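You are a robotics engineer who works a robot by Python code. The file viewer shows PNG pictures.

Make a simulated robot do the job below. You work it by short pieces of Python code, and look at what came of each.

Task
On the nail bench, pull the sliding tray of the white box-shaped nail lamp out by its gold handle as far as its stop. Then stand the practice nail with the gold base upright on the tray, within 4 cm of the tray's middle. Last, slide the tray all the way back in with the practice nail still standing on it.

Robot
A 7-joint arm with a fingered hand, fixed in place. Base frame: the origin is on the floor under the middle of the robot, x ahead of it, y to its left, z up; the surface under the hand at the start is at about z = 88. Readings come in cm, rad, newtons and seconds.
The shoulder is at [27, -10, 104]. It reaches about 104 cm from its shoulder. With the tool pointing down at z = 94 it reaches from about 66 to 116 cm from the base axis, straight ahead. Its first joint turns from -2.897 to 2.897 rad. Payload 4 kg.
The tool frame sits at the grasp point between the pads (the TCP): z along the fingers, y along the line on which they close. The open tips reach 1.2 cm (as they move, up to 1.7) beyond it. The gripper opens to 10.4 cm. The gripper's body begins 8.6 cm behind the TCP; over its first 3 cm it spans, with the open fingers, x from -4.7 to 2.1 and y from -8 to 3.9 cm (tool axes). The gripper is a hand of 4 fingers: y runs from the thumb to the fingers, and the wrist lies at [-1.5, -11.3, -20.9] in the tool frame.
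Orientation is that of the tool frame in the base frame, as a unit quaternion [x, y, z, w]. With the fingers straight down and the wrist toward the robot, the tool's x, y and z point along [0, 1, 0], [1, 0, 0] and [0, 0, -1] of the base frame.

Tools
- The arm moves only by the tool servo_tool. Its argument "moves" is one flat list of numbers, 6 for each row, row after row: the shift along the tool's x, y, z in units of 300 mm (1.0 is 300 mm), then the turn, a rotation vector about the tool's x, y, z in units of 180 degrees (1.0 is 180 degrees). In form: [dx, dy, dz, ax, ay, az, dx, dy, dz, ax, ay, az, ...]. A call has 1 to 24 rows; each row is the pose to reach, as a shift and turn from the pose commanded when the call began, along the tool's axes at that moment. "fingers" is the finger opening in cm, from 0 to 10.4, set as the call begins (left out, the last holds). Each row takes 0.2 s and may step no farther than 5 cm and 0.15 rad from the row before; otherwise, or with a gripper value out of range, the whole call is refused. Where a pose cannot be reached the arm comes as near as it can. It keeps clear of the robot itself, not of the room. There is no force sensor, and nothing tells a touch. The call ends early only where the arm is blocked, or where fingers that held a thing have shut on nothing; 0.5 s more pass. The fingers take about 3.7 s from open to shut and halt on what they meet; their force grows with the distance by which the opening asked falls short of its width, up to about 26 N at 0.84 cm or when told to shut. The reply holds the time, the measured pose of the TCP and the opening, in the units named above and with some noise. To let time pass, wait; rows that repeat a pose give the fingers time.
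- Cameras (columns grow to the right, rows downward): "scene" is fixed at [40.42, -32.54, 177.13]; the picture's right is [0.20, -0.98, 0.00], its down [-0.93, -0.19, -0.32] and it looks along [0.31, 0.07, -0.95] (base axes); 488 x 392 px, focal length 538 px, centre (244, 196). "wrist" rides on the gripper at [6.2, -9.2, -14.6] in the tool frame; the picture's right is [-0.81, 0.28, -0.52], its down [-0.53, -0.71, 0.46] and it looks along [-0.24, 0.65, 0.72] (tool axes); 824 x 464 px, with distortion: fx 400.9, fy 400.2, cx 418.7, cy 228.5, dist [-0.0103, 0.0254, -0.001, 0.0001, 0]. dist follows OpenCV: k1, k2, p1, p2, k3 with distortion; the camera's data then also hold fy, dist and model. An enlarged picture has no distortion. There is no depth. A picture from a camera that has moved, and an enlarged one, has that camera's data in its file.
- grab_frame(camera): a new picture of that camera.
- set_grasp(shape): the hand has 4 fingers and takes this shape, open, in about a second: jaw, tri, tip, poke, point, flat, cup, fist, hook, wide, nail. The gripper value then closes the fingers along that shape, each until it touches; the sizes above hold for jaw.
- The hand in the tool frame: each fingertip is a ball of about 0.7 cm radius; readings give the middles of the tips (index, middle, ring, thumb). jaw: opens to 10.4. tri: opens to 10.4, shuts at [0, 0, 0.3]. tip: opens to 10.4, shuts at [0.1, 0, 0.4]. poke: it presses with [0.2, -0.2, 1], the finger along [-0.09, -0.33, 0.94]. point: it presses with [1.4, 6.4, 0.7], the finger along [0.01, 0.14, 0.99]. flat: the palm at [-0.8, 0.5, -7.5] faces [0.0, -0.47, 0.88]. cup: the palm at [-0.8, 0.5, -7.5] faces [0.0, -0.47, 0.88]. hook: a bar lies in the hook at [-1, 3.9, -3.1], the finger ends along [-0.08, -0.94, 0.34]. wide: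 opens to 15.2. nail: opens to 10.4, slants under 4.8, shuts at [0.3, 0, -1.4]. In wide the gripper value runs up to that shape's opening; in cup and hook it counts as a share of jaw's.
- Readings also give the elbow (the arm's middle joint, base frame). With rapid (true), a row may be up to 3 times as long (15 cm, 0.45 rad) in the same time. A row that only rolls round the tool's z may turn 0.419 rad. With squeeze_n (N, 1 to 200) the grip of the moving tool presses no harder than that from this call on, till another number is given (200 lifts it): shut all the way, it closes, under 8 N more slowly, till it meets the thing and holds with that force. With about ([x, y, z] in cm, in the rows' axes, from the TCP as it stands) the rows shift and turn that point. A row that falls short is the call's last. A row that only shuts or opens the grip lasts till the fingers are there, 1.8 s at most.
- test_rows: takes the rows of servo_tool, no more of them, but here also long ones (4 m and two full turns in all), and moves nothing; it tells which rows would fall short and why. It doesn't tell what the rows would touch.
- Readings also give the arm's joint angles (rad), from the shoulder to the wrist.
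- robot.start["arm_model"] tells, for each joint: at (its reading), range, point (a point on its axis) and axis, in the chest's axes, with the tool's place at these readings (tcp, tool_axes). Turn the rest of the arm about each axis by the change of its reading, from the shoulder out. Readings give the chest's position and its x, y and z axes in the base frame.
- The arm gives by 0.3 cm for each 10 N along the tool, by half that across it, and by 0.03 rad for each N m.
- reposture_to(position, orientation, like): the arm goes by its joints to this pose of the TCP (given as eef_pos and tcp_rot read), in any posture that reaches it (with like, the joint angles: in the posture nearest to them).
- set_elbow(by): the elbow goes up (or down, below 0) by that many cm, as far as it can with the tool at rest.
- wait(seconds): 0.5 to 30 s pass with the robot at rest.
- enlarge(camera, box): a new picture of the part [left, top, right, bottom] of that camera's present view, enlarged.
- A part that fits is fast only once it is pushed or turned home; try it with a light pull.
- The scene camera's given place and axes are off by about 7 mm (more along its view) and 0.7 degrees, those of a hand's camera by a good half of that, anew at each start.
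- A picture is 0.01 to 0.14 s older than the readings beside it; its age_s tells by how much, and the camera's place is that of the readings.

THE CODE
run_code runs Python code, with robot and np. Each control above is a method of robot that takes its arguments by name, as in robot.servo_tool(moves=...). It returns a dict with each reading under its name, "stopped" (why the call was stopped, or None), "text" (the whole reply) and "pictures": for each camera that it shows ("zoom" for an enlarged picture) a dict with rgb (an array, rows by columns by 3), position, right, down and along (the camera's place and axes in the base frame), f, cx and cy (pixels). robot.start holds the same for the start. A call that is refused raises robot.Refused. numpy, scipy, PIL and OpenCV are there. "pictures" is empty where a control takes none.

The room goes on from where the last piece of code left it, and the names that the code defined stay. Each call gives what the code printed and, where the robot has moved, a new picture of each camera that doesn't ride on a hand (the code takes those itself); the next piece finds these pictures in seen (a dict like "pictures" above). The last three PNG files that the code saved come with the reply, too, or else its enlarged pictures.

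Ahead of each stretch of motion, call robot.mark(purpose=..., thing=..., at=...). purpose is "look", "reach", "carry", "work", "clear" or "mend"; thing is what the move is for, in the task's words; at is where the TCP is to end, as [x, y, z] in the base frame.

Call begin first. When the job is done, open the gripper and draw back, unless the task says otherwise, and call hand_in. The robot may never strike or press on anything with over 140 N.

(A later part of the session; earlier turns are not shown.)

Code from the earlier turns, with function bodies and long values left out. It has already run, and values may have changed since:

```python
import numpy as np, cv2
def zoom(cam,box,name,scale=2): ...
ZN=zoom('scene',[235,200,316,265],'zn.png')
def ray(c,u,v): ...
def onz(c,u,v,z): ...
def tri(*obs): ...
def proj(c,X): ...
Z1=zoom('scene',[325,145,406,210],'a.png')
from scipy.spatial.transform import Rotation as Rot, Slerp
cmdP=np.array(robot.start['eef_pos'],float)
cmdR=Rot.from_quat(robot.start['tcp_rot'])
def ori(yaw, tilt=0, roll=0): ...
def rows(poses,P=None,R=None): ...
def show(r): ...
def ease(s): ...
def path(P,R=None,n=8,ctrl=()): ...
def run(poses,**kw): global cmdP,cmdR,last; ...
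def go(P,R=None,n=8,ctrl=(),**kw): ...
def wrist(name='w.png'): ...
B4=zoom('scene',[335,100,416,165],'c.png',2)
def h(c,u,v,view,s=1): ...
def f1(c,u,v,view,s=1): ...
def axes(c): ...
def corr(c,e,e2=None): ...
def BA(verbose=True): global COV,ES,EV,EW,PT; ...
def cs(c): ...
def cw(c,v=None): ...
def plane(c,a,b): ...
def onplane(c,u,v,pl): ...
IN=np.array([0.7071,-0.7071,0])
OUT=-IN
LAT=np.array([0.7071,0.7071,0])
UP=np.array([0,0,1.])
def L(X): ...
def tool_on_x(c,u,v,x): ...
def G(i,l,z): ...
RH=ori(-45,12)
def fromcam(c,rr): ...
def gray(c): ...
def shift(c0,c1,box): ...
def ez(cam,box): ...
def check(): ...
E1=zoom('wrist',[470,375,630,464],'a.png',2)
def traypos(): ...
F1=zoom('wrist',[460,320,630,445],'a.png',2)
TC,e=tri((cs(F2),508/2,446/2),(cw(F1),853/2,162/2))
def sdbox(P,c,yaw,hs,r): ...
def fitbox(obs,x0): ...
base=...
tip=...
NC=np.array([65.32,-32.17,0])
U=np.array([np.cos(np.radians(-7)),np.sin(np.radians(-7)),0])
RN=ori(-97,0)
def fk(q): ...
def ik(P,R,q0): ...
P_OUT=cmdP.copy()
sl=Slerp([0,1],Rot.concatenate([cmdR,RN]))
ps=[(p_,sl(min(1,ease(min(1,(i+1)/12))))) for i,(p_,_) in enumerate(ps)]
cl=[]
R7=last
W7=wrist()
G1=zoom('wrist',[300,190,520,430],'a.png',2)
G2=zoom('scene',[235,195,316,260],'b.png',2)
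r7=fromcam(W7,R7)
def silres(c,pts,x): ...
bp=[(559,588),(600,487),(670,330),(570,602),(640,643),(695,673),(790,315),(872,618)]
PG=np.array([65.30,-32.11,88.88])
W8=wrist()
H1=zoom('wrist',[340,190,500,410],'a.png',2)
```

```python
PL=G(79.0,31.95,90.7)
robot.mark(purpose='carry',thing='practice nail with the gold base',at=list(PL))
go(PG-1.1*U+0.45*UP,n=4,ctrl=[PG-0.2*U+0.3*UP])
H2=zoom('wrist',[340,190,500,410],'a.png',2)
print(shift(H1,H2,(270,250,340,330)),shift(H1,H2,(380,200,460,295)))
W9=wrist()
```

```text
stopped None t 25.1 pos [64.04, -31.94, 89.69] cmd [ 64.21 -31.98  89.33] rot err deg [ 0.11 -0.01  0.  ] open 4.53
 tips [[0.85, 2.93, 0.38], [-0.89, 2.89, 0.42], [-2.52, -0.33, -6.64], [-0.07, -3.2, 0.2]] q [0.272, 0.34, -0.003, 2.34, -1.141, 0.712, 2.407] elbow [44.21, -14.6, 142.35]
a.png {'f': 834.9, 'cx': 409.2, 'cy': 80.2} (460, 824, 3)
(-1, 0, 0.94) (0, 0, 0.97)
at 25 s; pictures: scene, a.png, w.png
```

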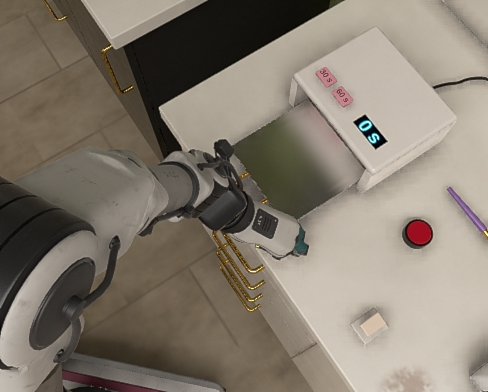

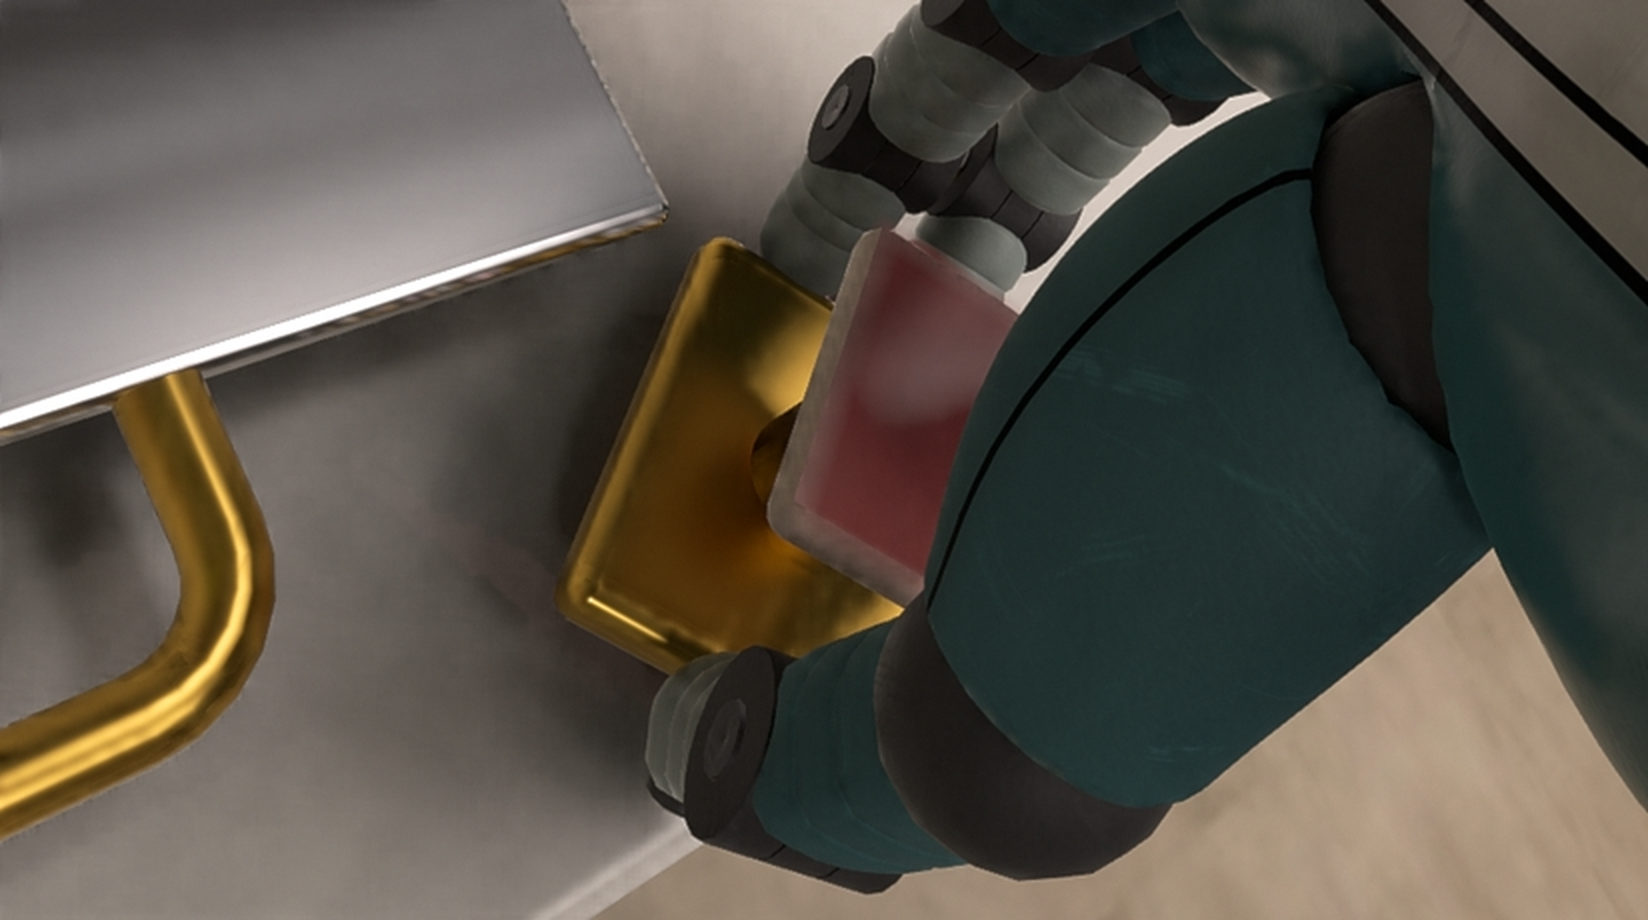

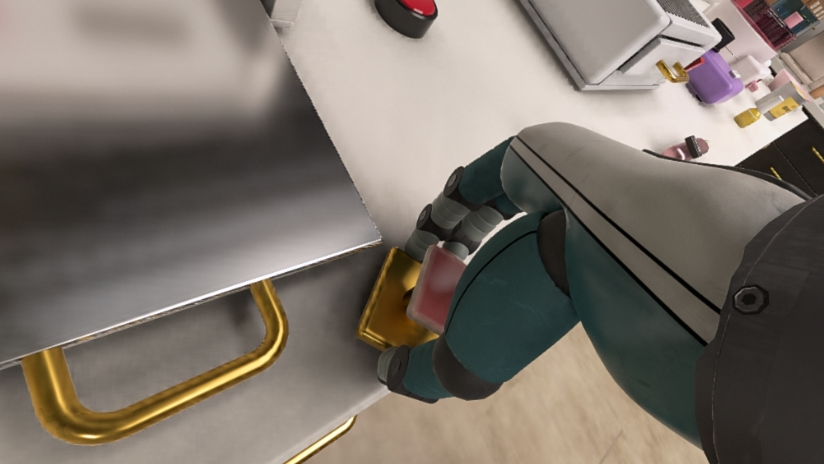

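```python
PL=G(78.6,31.98,90.7);RP=ori(-45,0)
robot.mark(purpose='carry',thing='practice nail with the gold base',at=list(PL))
ps=path(PL+0.45*UP,RP,n=18,ctrl=[cmdP+3.2*UP,cmdP+4.2*UP,PL+2.2*UP-2*IN-2*LAT,PL+2.0*UP])
pts=np.array([[x,y,1.08] for x in np.linspace(-2,2,9) for y in np.linspace(-2.5,2.5,11)]+[[0.9,3.6,0.8],[-0.9,3.6,0.8],[0,-4,0.8],[1.6,3,0.8]])
cl=[sdbox(p_+r_.apply(pts),G(80.05,31.96,89.39),np.radians(-45),np.array([8.75,8.95,0.25]),0).min() for p_,r_ in ps]
print(np.array(cl));print(np.array([L(p_) for p_,_ in ps]))
assert min(cl[:-3])>0.55
run(ps)
R10=last;W10=wrist()
H3=zoom('wrist',[340,190,500,410],'a.png',2)
print(shift(H1,H3,(270,250,340,330)),shift(H1,H3,(380,200,460,295)))
print('tcp by cam',L(fromcam(W10,last)['eef_pos']))
H4=zoom('scene',[215,70,415,250],'c.png',2)
```

```text
[1.06 0.8  0.58 0.43 0.81 1.35 1.76 2.02 2.12 2.09 1.95 1.73 1.47 1.18
 0.89 0.65 0.49 0.43]
[[68.01 22.79 89.45]
 [68.01 22.79 89.79]
 [68.04 22.81 90.3 ]
 [68.13 22.89 90.91]
 [68.39 23.11 91.52]
 [68.93 23.57 92.07]
 [69.85 24.34 92.48]
 [71.13 25.43 92.74]
 [72.68 26.76 92.84]
 [74.3  28.16 92.81]
 [75.79 29.46 92.67]
 [76.98 30.5  92.45]
 [77.79 31.23 92.19]
 [78.27 31.67 91.9 ]
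 [78.5  31.88 91.61]
 [78.58 31.96 91.37]
 [78.6  31.98 91.21]
 [78.6  31.98 91.15]]
Traceback (most recent call last):
  File "code28", line 7, in <module>
    assert min(cl[:-3])>0.55
           ^^^^^^^^^^^^^^^^^
AssertionError
at 25 s; pictures: none, as the robot has not moved
```

```python
ps=path(PL+0.45*UP,RP,n=18,ctrl=[cmdP+3.2*UP-0.9*U,cmdP+4.2*UP-0.3*U,PL+2.2*UP-2*IN-2*LAT,PL+2.0*UP])
cl=[sdbox(p_+r_.apply(pts),G(80.05,31.96,89.39),np.radians(-45),np.array([8.75,8.95,0.25]),0).min() for p_,r_ in ps]
print(np.array(cl))
assert min(cl[:-3])>0.55
run(ps)
R10=last;W10=wrist()
H3=zoom('wrist',[340,190,500,410],'a.png',2)
print(shift(H1,H3,(270,250,340,330)),shift(H1,H3,(380,200,460,295)))
print('tcp by cam',L(fromcam(W10,last)['eef_pos']))
H4=zoom('scene',[215,70,415,250],'c.png',2)
```

```text
[1.08 0.9  0.82 0.75 0.89 1.35 1.76 2.02 2.12 2.09 1.95 1.73 1.47 1.18
 0.89 0.65 0.49 0.43]
stopped None t 28.9 pos [78.0, -33.0, 91.3] cmd [ 78.19 -32.97  91.15] rot err deg [ 0.04 -0.11 -0.08] open 4.53
 tips [[0.85, 2.93, 0.38], [-0.89, 2.89, 0.42], [-2.52, -0.33, -6.64], [-0.07, -3.2, 0.2]] q [0.346, 0.405, -0.017, 2.145, -1.613, 0.246, 1.963] elbow [46.27, -16.88, 141.21]
a.png {'f': 834.9, 'cx': 409.2, 'cy': 80.2} (460, 824, 3)
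(0, -2, 0.62) (0, 0, 0.7)
tcp by cam [78.46 31.87 91.22]
c.png {'f': 1172.7, 'cx': 89.4, 'cy': 274.4} (392, 488, 3)
at 29 s; pictures: scene, w.png, a.png, c.png
```

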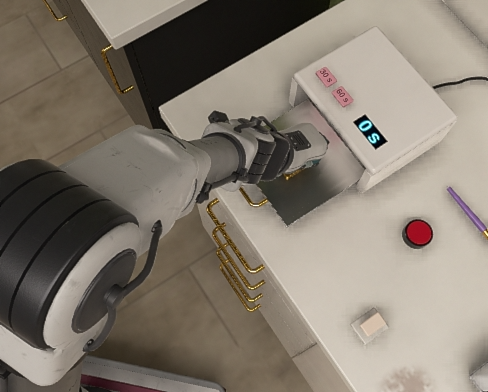

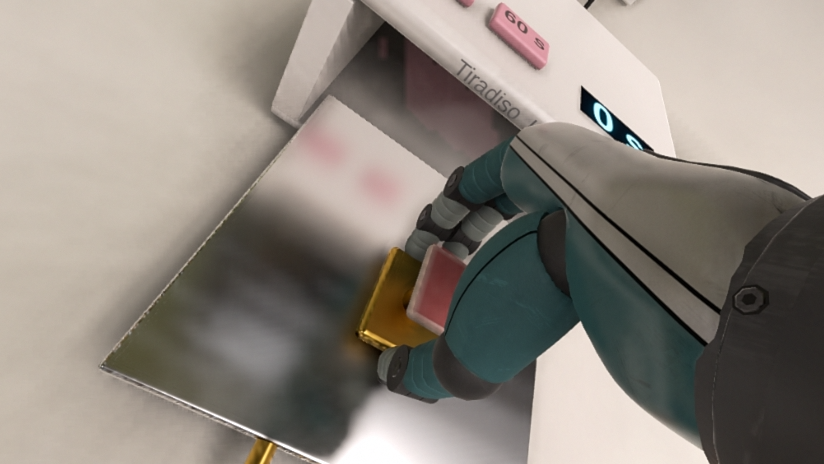

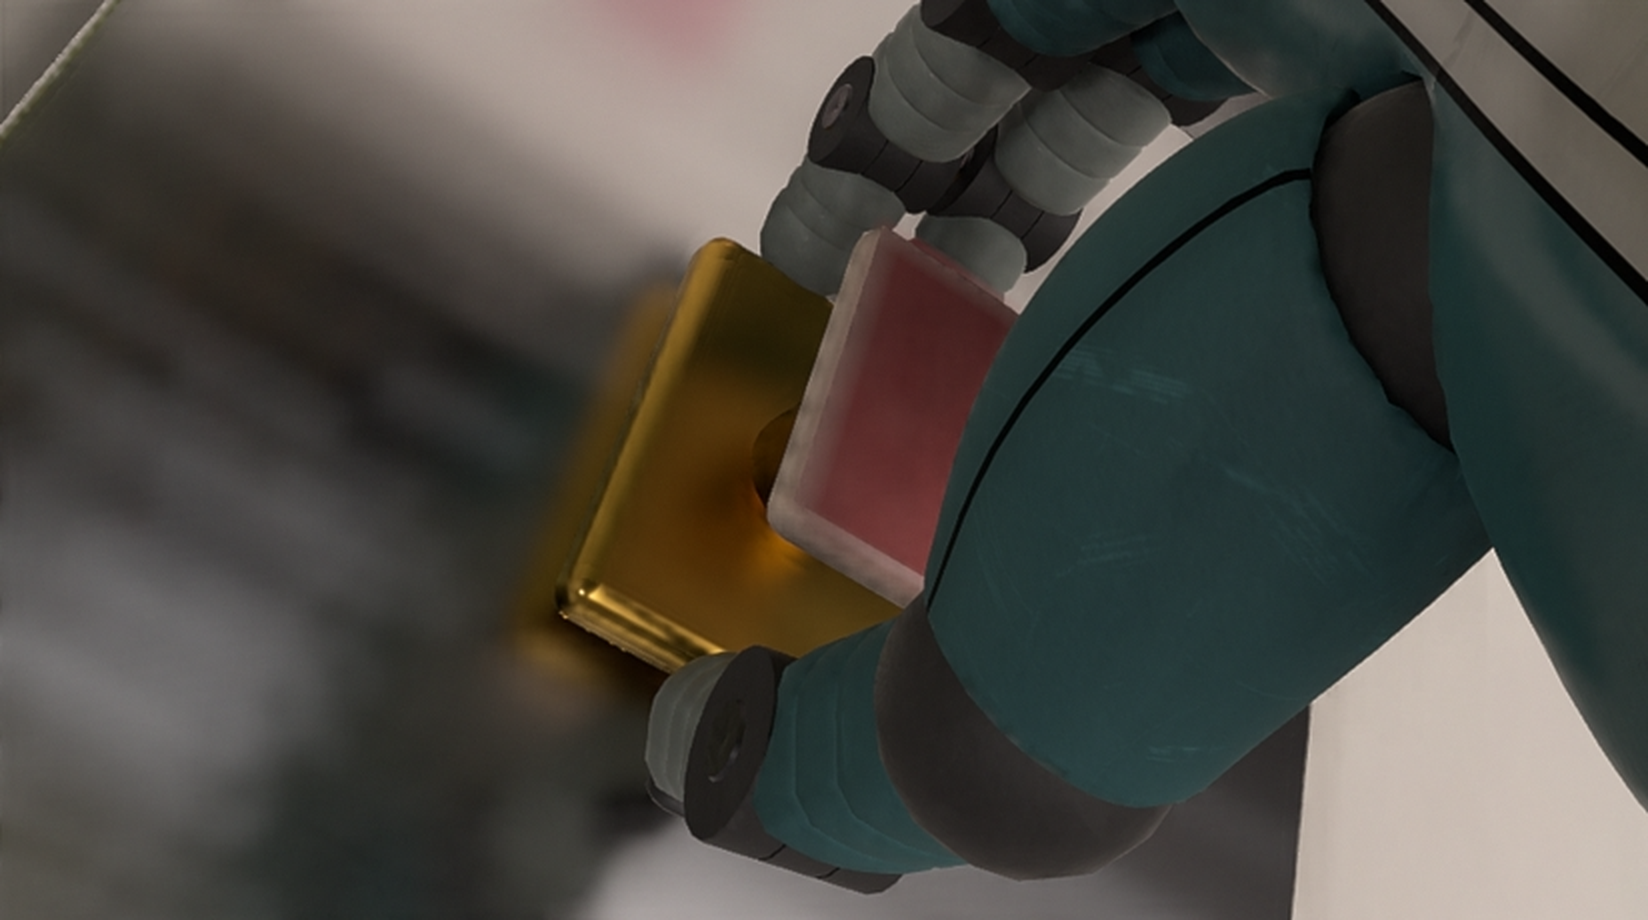

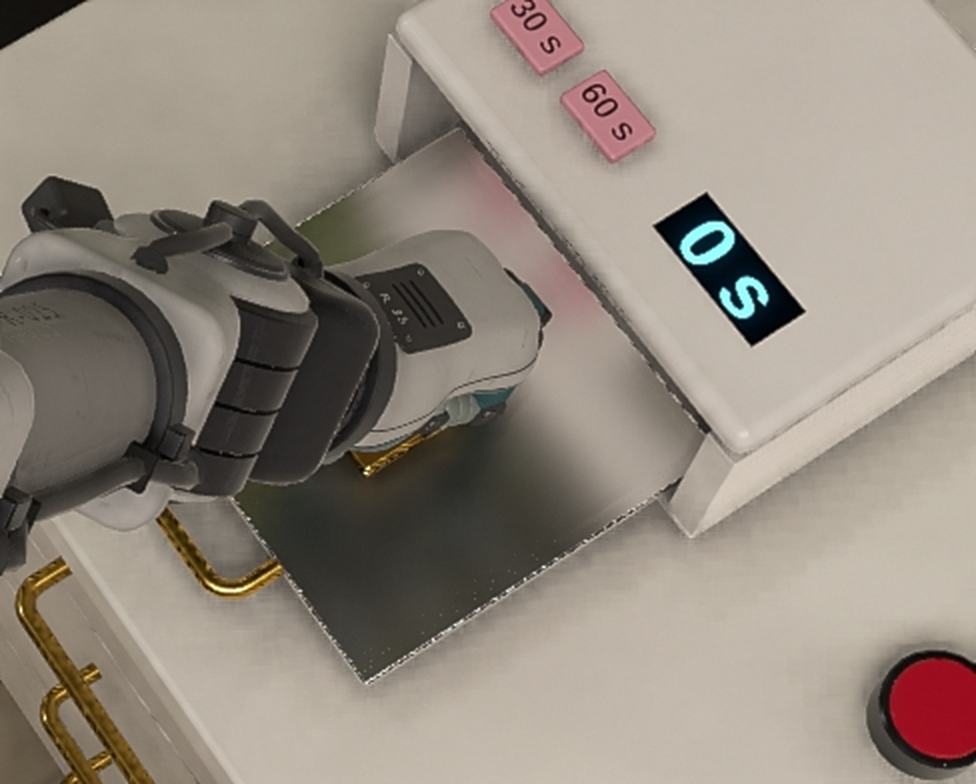

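```python
go(PL+0.02*UP,n=3)
H5=zoom('wrist',[340,190,500,410],'b.png',1)
print(shift(H3,H5,(270,250,340,330)),shift(H3,H5,(380,200,460,295)),L(fromcam(H5,last)['eef_pos']))
robot.mark(purpose='clear',thing='practice nail with the gold base',at=list(PL+4.5*UP+0.6*OUT))
run([(cmdP,cmdR)],fingers=5.9)
H6=zoom('wrist',[340,190,500,410],'a.png',2)
print(shift(H5,H6,(270,250,340,330)),shift(H5,H6,(380,200,460,295)),L(fromcam(H6,last)['eef_pos']))
H7=zoom('scene',[270,115,351,180],'c.png',2)
```

```text
stopped None t 29.8 pos [78.07, -32.84, 91.05] cmd [ 78.19 -32.97  90.72] rot err deg [-0.11 -0.04 -0.18] open 4.53
 tips [[0.85, 2.93, 0.38], [-0.89, 2.89, 0.42], [-2.52, -0.33, -6.64], [0.05, -3.16, 0.31]] q [0.347, 0.412, -0.017, 2.147, -1.651, 0.248, 2.004] elbow [46.59, -16.82, 141.51]
b.png {'f': 834.9, 'cx': 409.2, 'cy': 80.2} (460, 824, 3)
(0, 0, 0.76) (0, 0, 0.99) [78.56 31.85 90.88]
stopped None t 31.1 pos [78.07, -32.82, 91.06] cmd [ 78.19 -32.97  90.72] rot err deg [-0.21 -0.09 -0.18] open 6.06
 tips [[0.8, 3.71, 0.42], [-0.91, 3.74, 0.44], [-2.51, -0.74, -5.63], [0.0, -3.89, 0.23]] q [0.346, 0.412, -0.017, 2.147, -1.653, 0.248, 2.007] elbow [46.59, -16.82, 141.51]
a.png {'f': 834.9, 'cx': 409.2, 'cy': 80.2} (460, 824, 3)
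(1, -1, 0.82) (1, -1, 0.98) [78.55 31.86 90.89]
c.png {'f': 3244.3, 'cx': -156.6, 'cy': 488.2} (392, 488, 3)
at 31 s; pictures: scene, b.png, a.png, c.png
```

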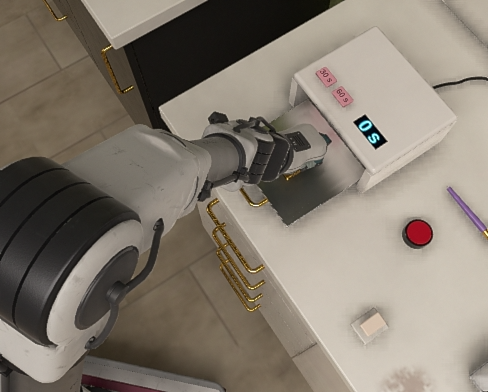

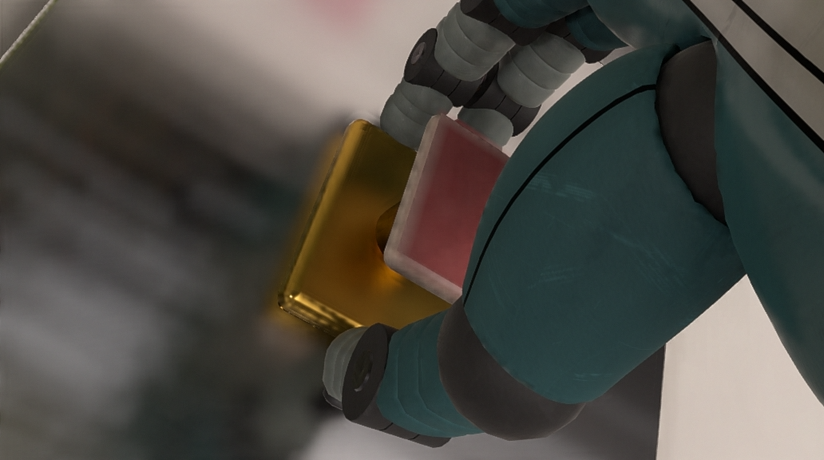

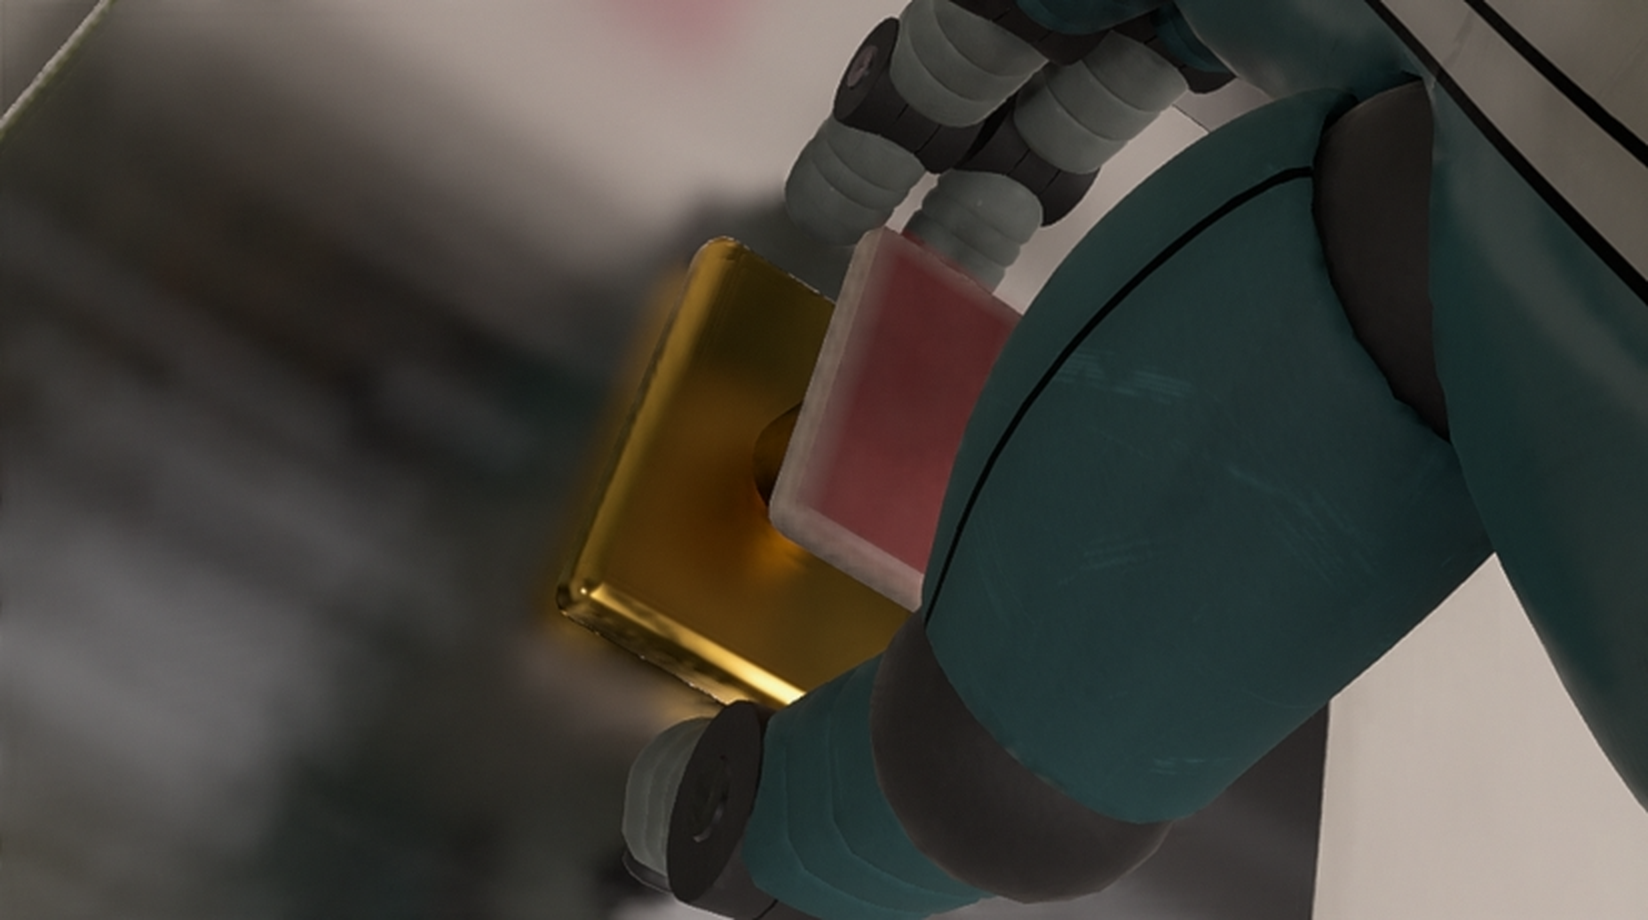

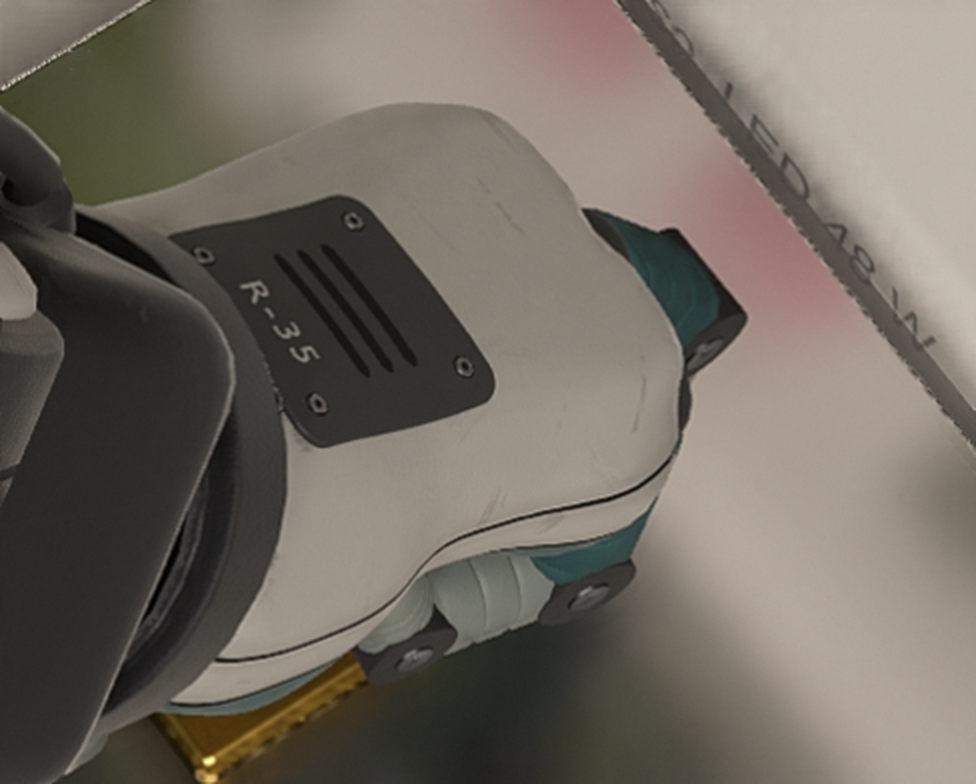

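```python
go(G(78.1,31.98,95.1),ori(-45,4),n=6,ctrl=[cmdP+1.5*UP+0.3*OUT])
assert last['stopped'] is None
PH=G(68.62,32.04,89.62)
robot.mark(purpose='reach',thing='gold handle of the lamp tray',at=list(PH))
go(PH,RH,n=13,ctrl=[G(73.5,32,96.0),G(68.4,32,95.5),G(68.5,32,92.5)],fingers=2.1)
R11=last;W11=wrist()
print('tcp by cam',L(fromcam(W11,last)['eef_pos']))
I1=zoom('wrist',[310,200,500,370],'a.png',1)
I2=zoom('scene',[215,70,415,250],'c.png',2)
```

```text
stopped None t 32.7 pos [77.86, -32.51, 95.28] cmd [ 77.84 -32.61  95.1 ] rot err deg [ 0.01  0.05 -0.08] open 5.87
 tips [[0.8, 3.71, 0.42], [-0.88, 3.66, 0.39], [-2.51, -0.74, -5.63], [0.07, -3.75, 0.3]] q [0.323, 0.316, -0.023, 2.175, -1.623, 0.283, 1.974] elbow [42.94, -15.63, 143.0]
stopped None t 35.6 pos [70.92, -25.79, 89.83] cmd [ 71.18 -25.87  89.62] rot err deg [-0.04  0.25  0.16] open 1.88
 tips [[0.9, 1.66, 0.37], [-0.9, 1.7, 0.34], [-2.56, -0.71, -5.47], [-0.05, -1.78, 0.42]] q [0.316, 0.33, 0.147, 2.512, -2.288, 0.656, 2.794] elbow [43.76, -14.82, 142.74]
tcp by cam [68.47 31.93 89.7 ]
a.png {'f': 1080.5, 'cx': 448.9, 'cy': 76.7} (460, 824, 3)
c.png {'f': 1172.7, 'cx': 89.4, 'cy': 274.4} (392, 488, 3)
at 36 s; pictures: scene, w.png, a.png, c.png
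```

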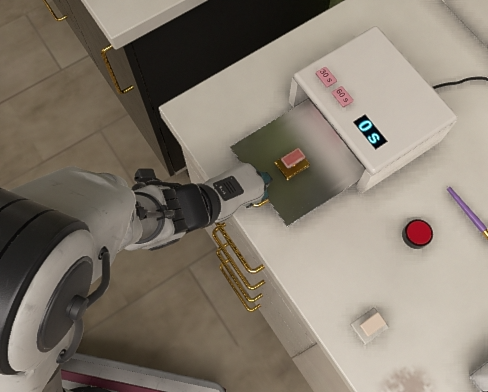

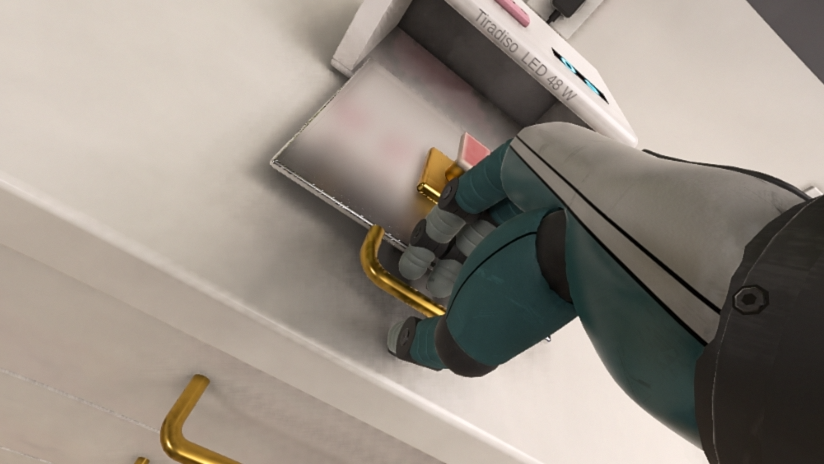

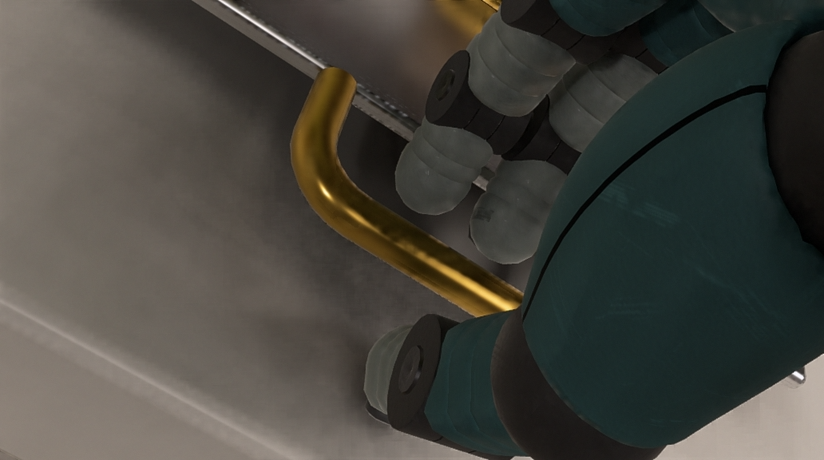

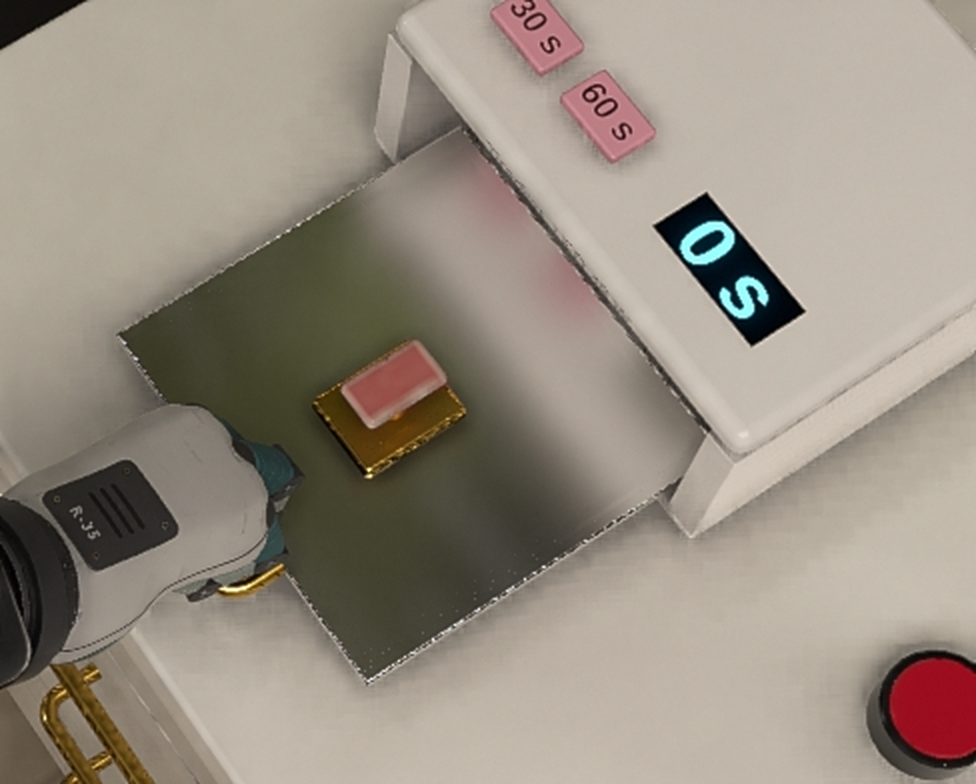

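```python
cn=np.mean([L(onz(cs(I2),u/2,v/2,90.2)) for u,v in ((313,402),(467,411))],0);ct=np.mean([L(onz(cs(I2),u/2,v/2,89.55)) for u,v in ((462,127),(369,682))],0);print('nail',cn,'tray middle',ct,np.linalg.norm((cn-ct)[:2]))
J0=ez('scene',[335,100,416,165])
run([(cmdP,cmdR)],fingers=0,squeeze_n=10)
assert last['opening']>0.2
PE=G(81.92,32.04,89.64)
robot.mark(purpose='work',thing='sliding tray of the nail lamp, slid back in by its gold handle',at=list(PE))
go(PE,n=20)
W12=wrist()
J1=ez('scene',[335,100,416,165]);print('lamp since start',shift(B4,J1,(110,70,340,300)),'during push',shift(J0,J1,(110,70,340,300)))
J2=zoom('scene',[325,145,406,210],'a.png',2)
print('tray corner',shift(Z1,J2,(125,215,175,262)),'lamp foot',shift(Z1,J2,(195,235,265,300)),'roof',shift(Z1,J2,(250,120,340,200)))
J3=zoom('wrist',[230,15,520,185],'b.png',2)
```

```text
nail [78.66 31.9  90.2 ] tray middle [80.13 31.97 89.55] 1.4745008377115403
stopped None t 37.3 pos [71.02, -25.79, 89.81] cmd [ 71.18 -25.87  89.62] rot err deg [0.07 0.3  0.13] open 0.64
 tips [[0.82, 1.0, 0.36], [-0.8, 0.98, 0.44], [-2.44, -0.72, -6.15], [0.0, -0.76, 0.21]] q [0.316, 0.332, 0.147, 2.512, -2.29, 0.656, 2.794] elbow [43.91, -15.04, 142.8]
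stopped None t 41.8 pos [80.39, -35.06, 89.53] cmd [ 80.58 -35.27  89.64] rot err deg [-0.17 -0.05  0.18] open 0.65
 tips [[0.75, 0.95, 0.18], [-0.9, 0.75, 0.24], [-2.51, -0.47, -6.6], [-0.02, -0.97, 0.28]] q [0.421, 0.483, 0.082, 2.189, -2.325, 0.489, 2.651] elbow [48.42, -19.17, 139.61]
lamp since start (-12, 6, 1.0) during push (0, 0, 1.0)
a.png {'f': 3244.3, 'cx': -488.0, 'cy': 307.5} (392, 488, 3)
tray corner (-11, 6, 0.93) lamp foot (-11, 6, 0.98) roof (-12, 6, 0.97)
b.png {'f': 1083.1, 'cx': 530.2, 'cy': 577.3} (460, 824, 3)
at 42 s; pictures: scene, w.png, a.png, b.png
```

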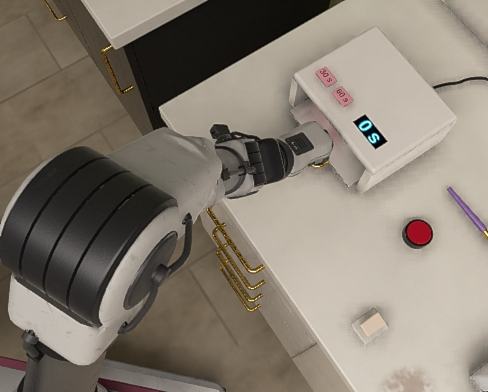

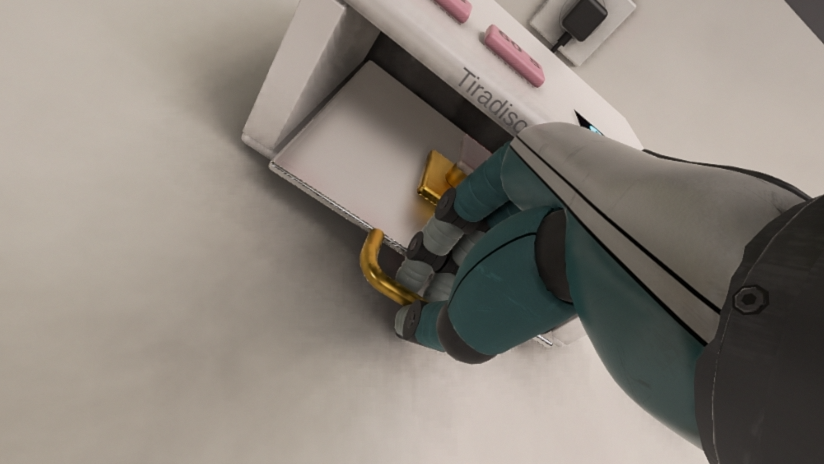

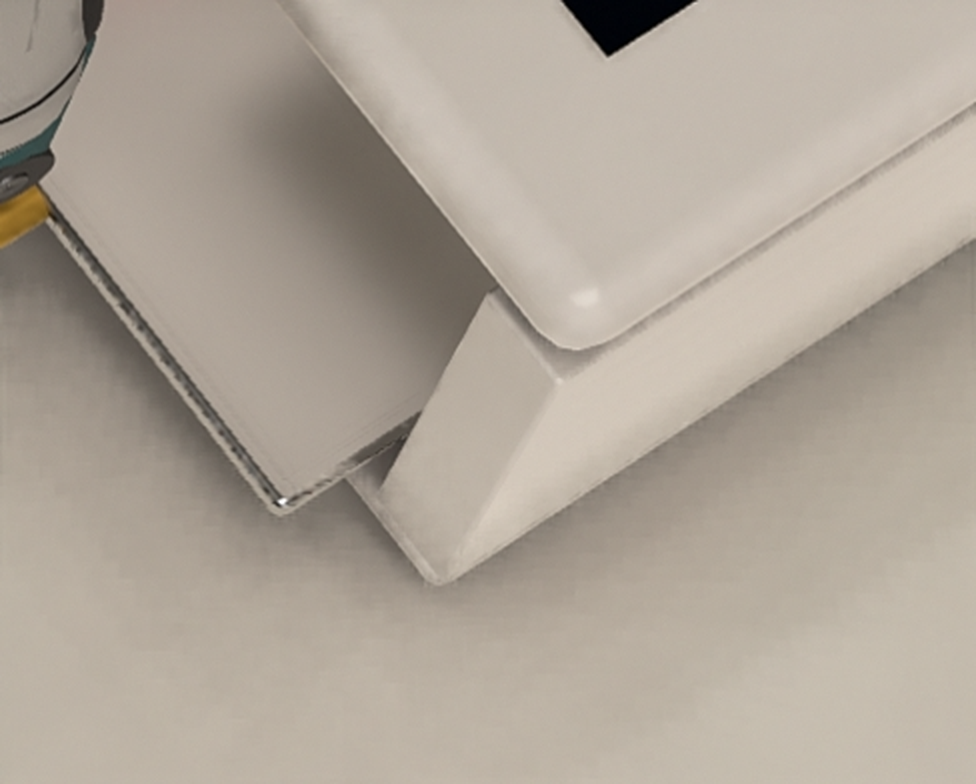

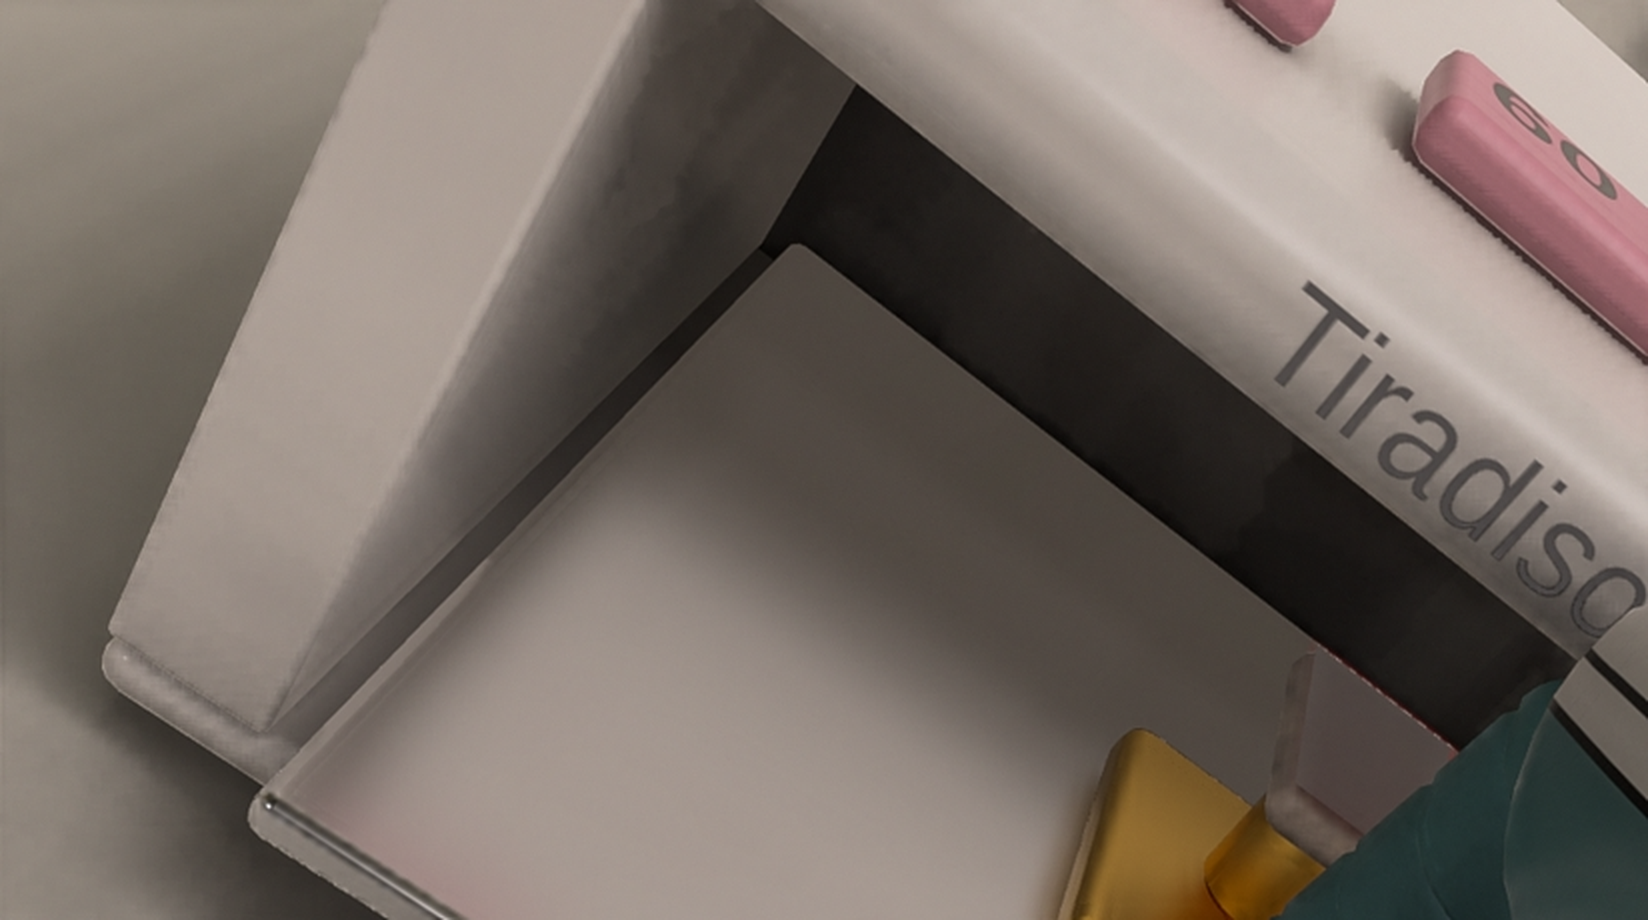

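```python
PF=G(73.5,32.0,103.0)
robot.mark(purpose='clear',thing='gold handle of the lamp tray',at=list(PF))
ps=path(G(79.3,32.02,93.7),n=6,ctrl=[G(81.1,32.03,90.9)])
for p_,r_ in ps:
    f=L(p_+r_.apply([0,1.65,0.36]))-[0.12,0,0];k=L(p_+r_.apply([0,5.4,-3.75]));print(round(np.hypot(f[0]-81.67,f[2]-89.39)-1.1,2),k)
run([(cmdP,cmdR)]*3+ps,fingers=1.9)
assert last['stopped'] is None
go(PF,n=12,fingers=10.4)
W13=wrist()
J2=ez('scene',[325,145,406,210])
print('tray corner',shift(Z1,J2,(125,215,175,262)),'lamp foot',shift(Z1,J2,(195,235,265,300)),'roof',shift(Z1,J2,(250,120,340,200)))
K1=zoom('wrist',[250,110,480,340],'a.png',2)
K2=zoom('scene',[270,20,488,195],'b.png',2)
```

```text
0.65 [86.31 32.04 94.61]
0.56 [85.95 32.03 95.16]
0.93 [85.36 32.03 96.08]
1.9 [84.64 32.02 97.19]
2.87 [84.04 32.02 98.12]
3.28 [83.8  32.02 98.49]
stopped None t 44.6 pos [78.51, -33.36, 93.86] cmd [ 78.71 -33.43  93.7 ] rot err deg [-0.12 -0.16  0.19] open 2.08
 tips [[0.92, 1.54, 0.42], [-0.75, 1.69, 0.45], [-2.48, -0.69, -5.61], [-0.01, -1.71, 0.35]] q [0.375, 0.36, 0.052, 2.239, -2.194, 0.442, 2.538] elbow [44.36, -16.6, 142.29]
stopped None t 47.4 pos [74.54, -29.3, 103.16] cmd [ 74.6  -29.34 103.  ] rot err deg [-0.12 -0.16  0.19] open 9.8
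 tips [[0.88, 5.73, 0.36], [-0.94, 5.94, 0.42], [-2.48, -0.69, -5.61], [-0.02, -5.87, 0.2]] q [0.264, 0.086, 0.007, 2.297, -1.642, 0.391, 2.009] elbow [34.63, -11.77, 146.0]
tray corner (-11, 6, 0.93) lamp foot (-11, 6, 0.99) roof (-12, 6, 0.98)
a.png {'f': 799.2, 'cx': 519.1, 'cy': 236.6} (460, 824, 3)
b.png {'f': 1205.5, 'cx': -58.2, 'cy': 394.1} (392, 488, 3)
at 47 s; pictures: scene, w.png, a.png, b.png
```

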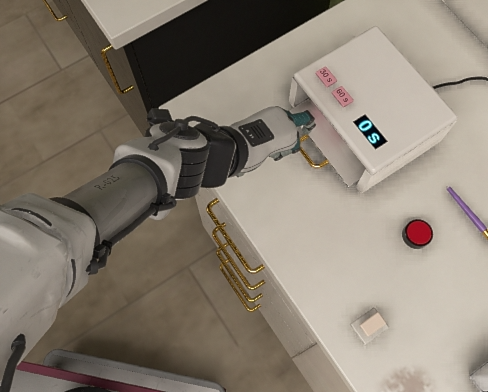

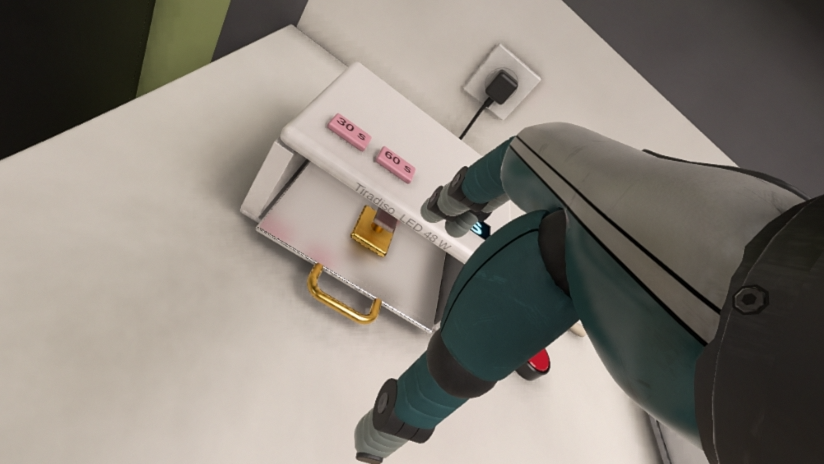

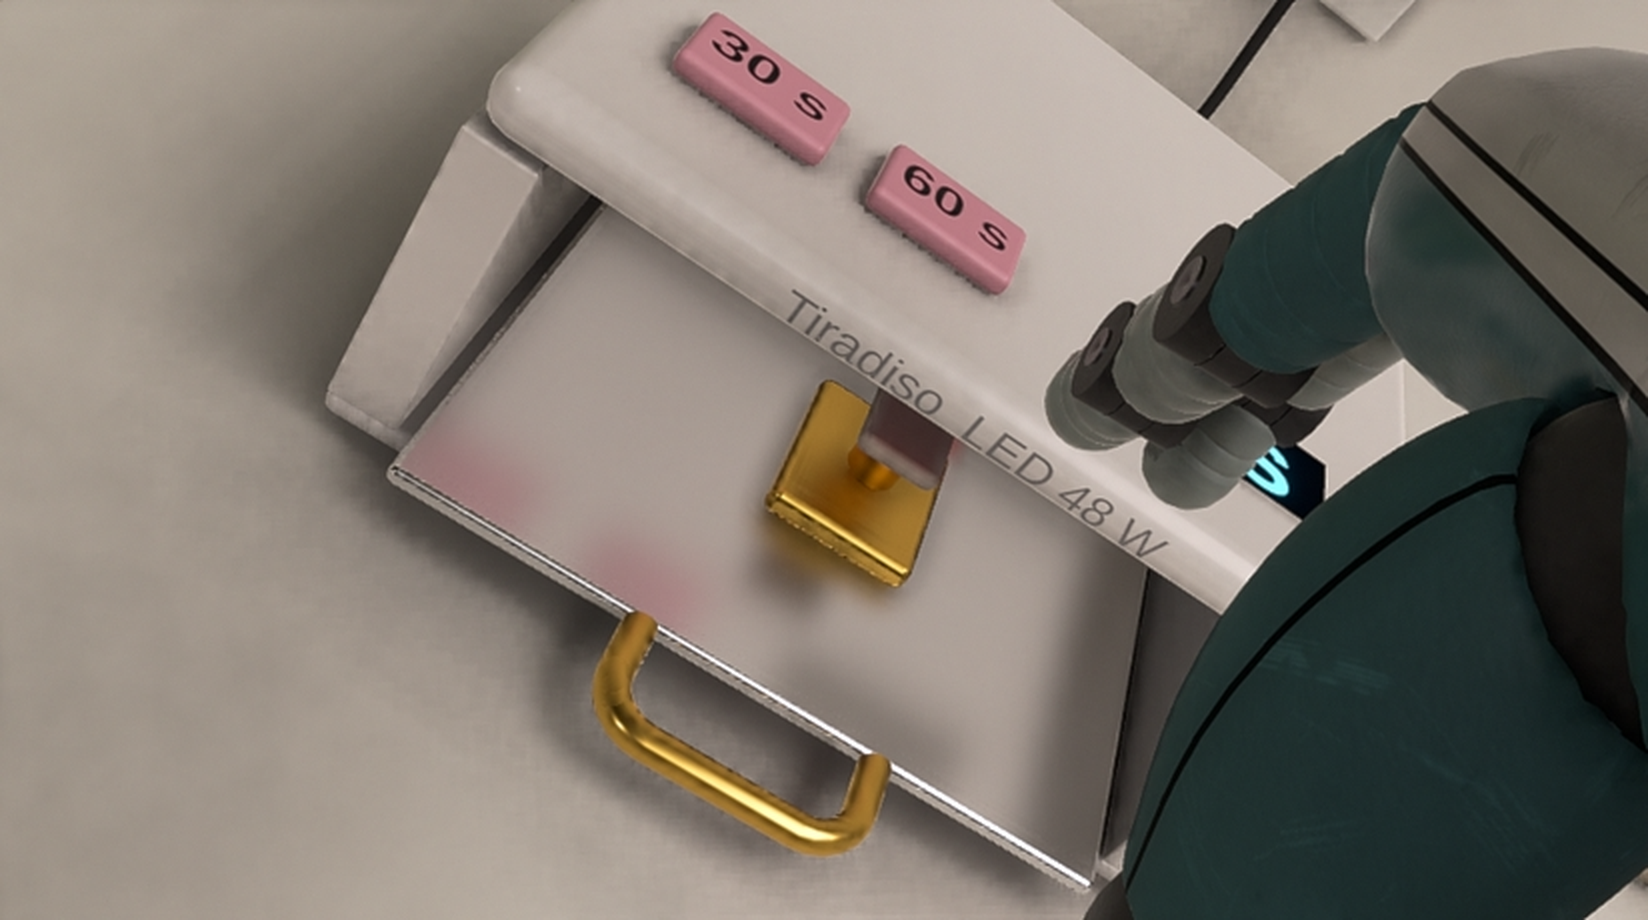

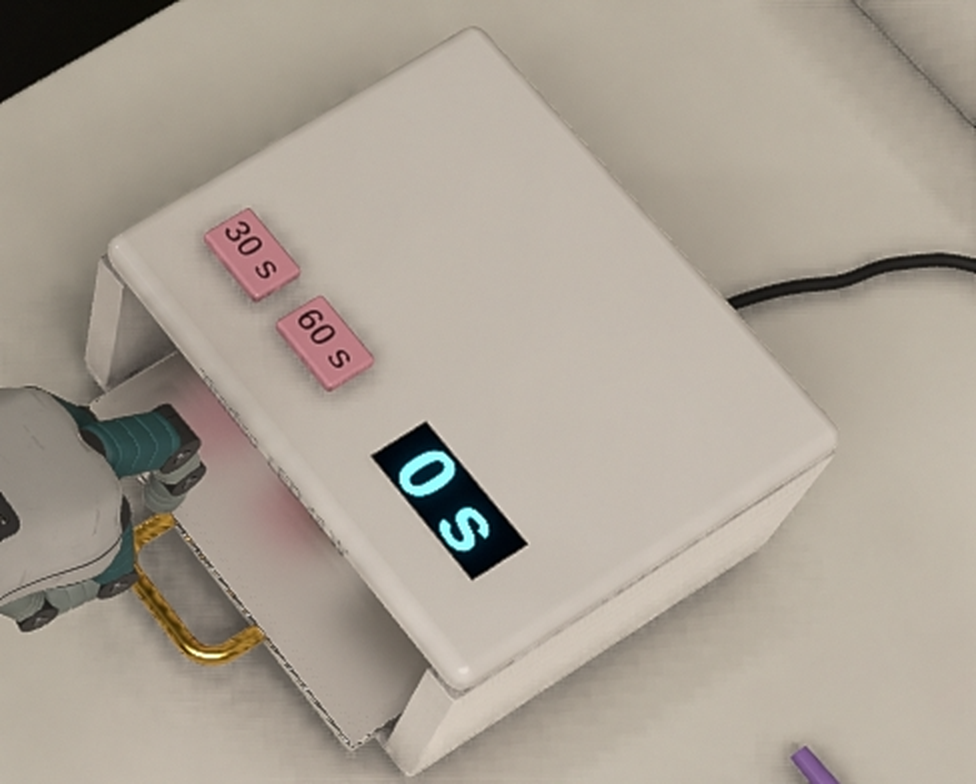

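```python
c=cw(K1)
n=np.mean([L(onz(c,u/2,v/2,90.3)) for u,v in ((829,383),(903,576))],0)
f=np.mean([L(onz(c,u/2,v/2,89.5)) for u,v in ((395,470),(1089,883))],0)
print(n,f,'offset from middle',np.hypot(n[0]-(f[0]+8.65),n[1]-f[1]))
```

```text
[91.27 32.03 90.3 ] [84.29 32.09 89.5 ] offset from middle 1.6725921960778822
at 47 s; pictures: none, as the robot has not moved
```

Request:
hand_in()

```text
Handed in.
```

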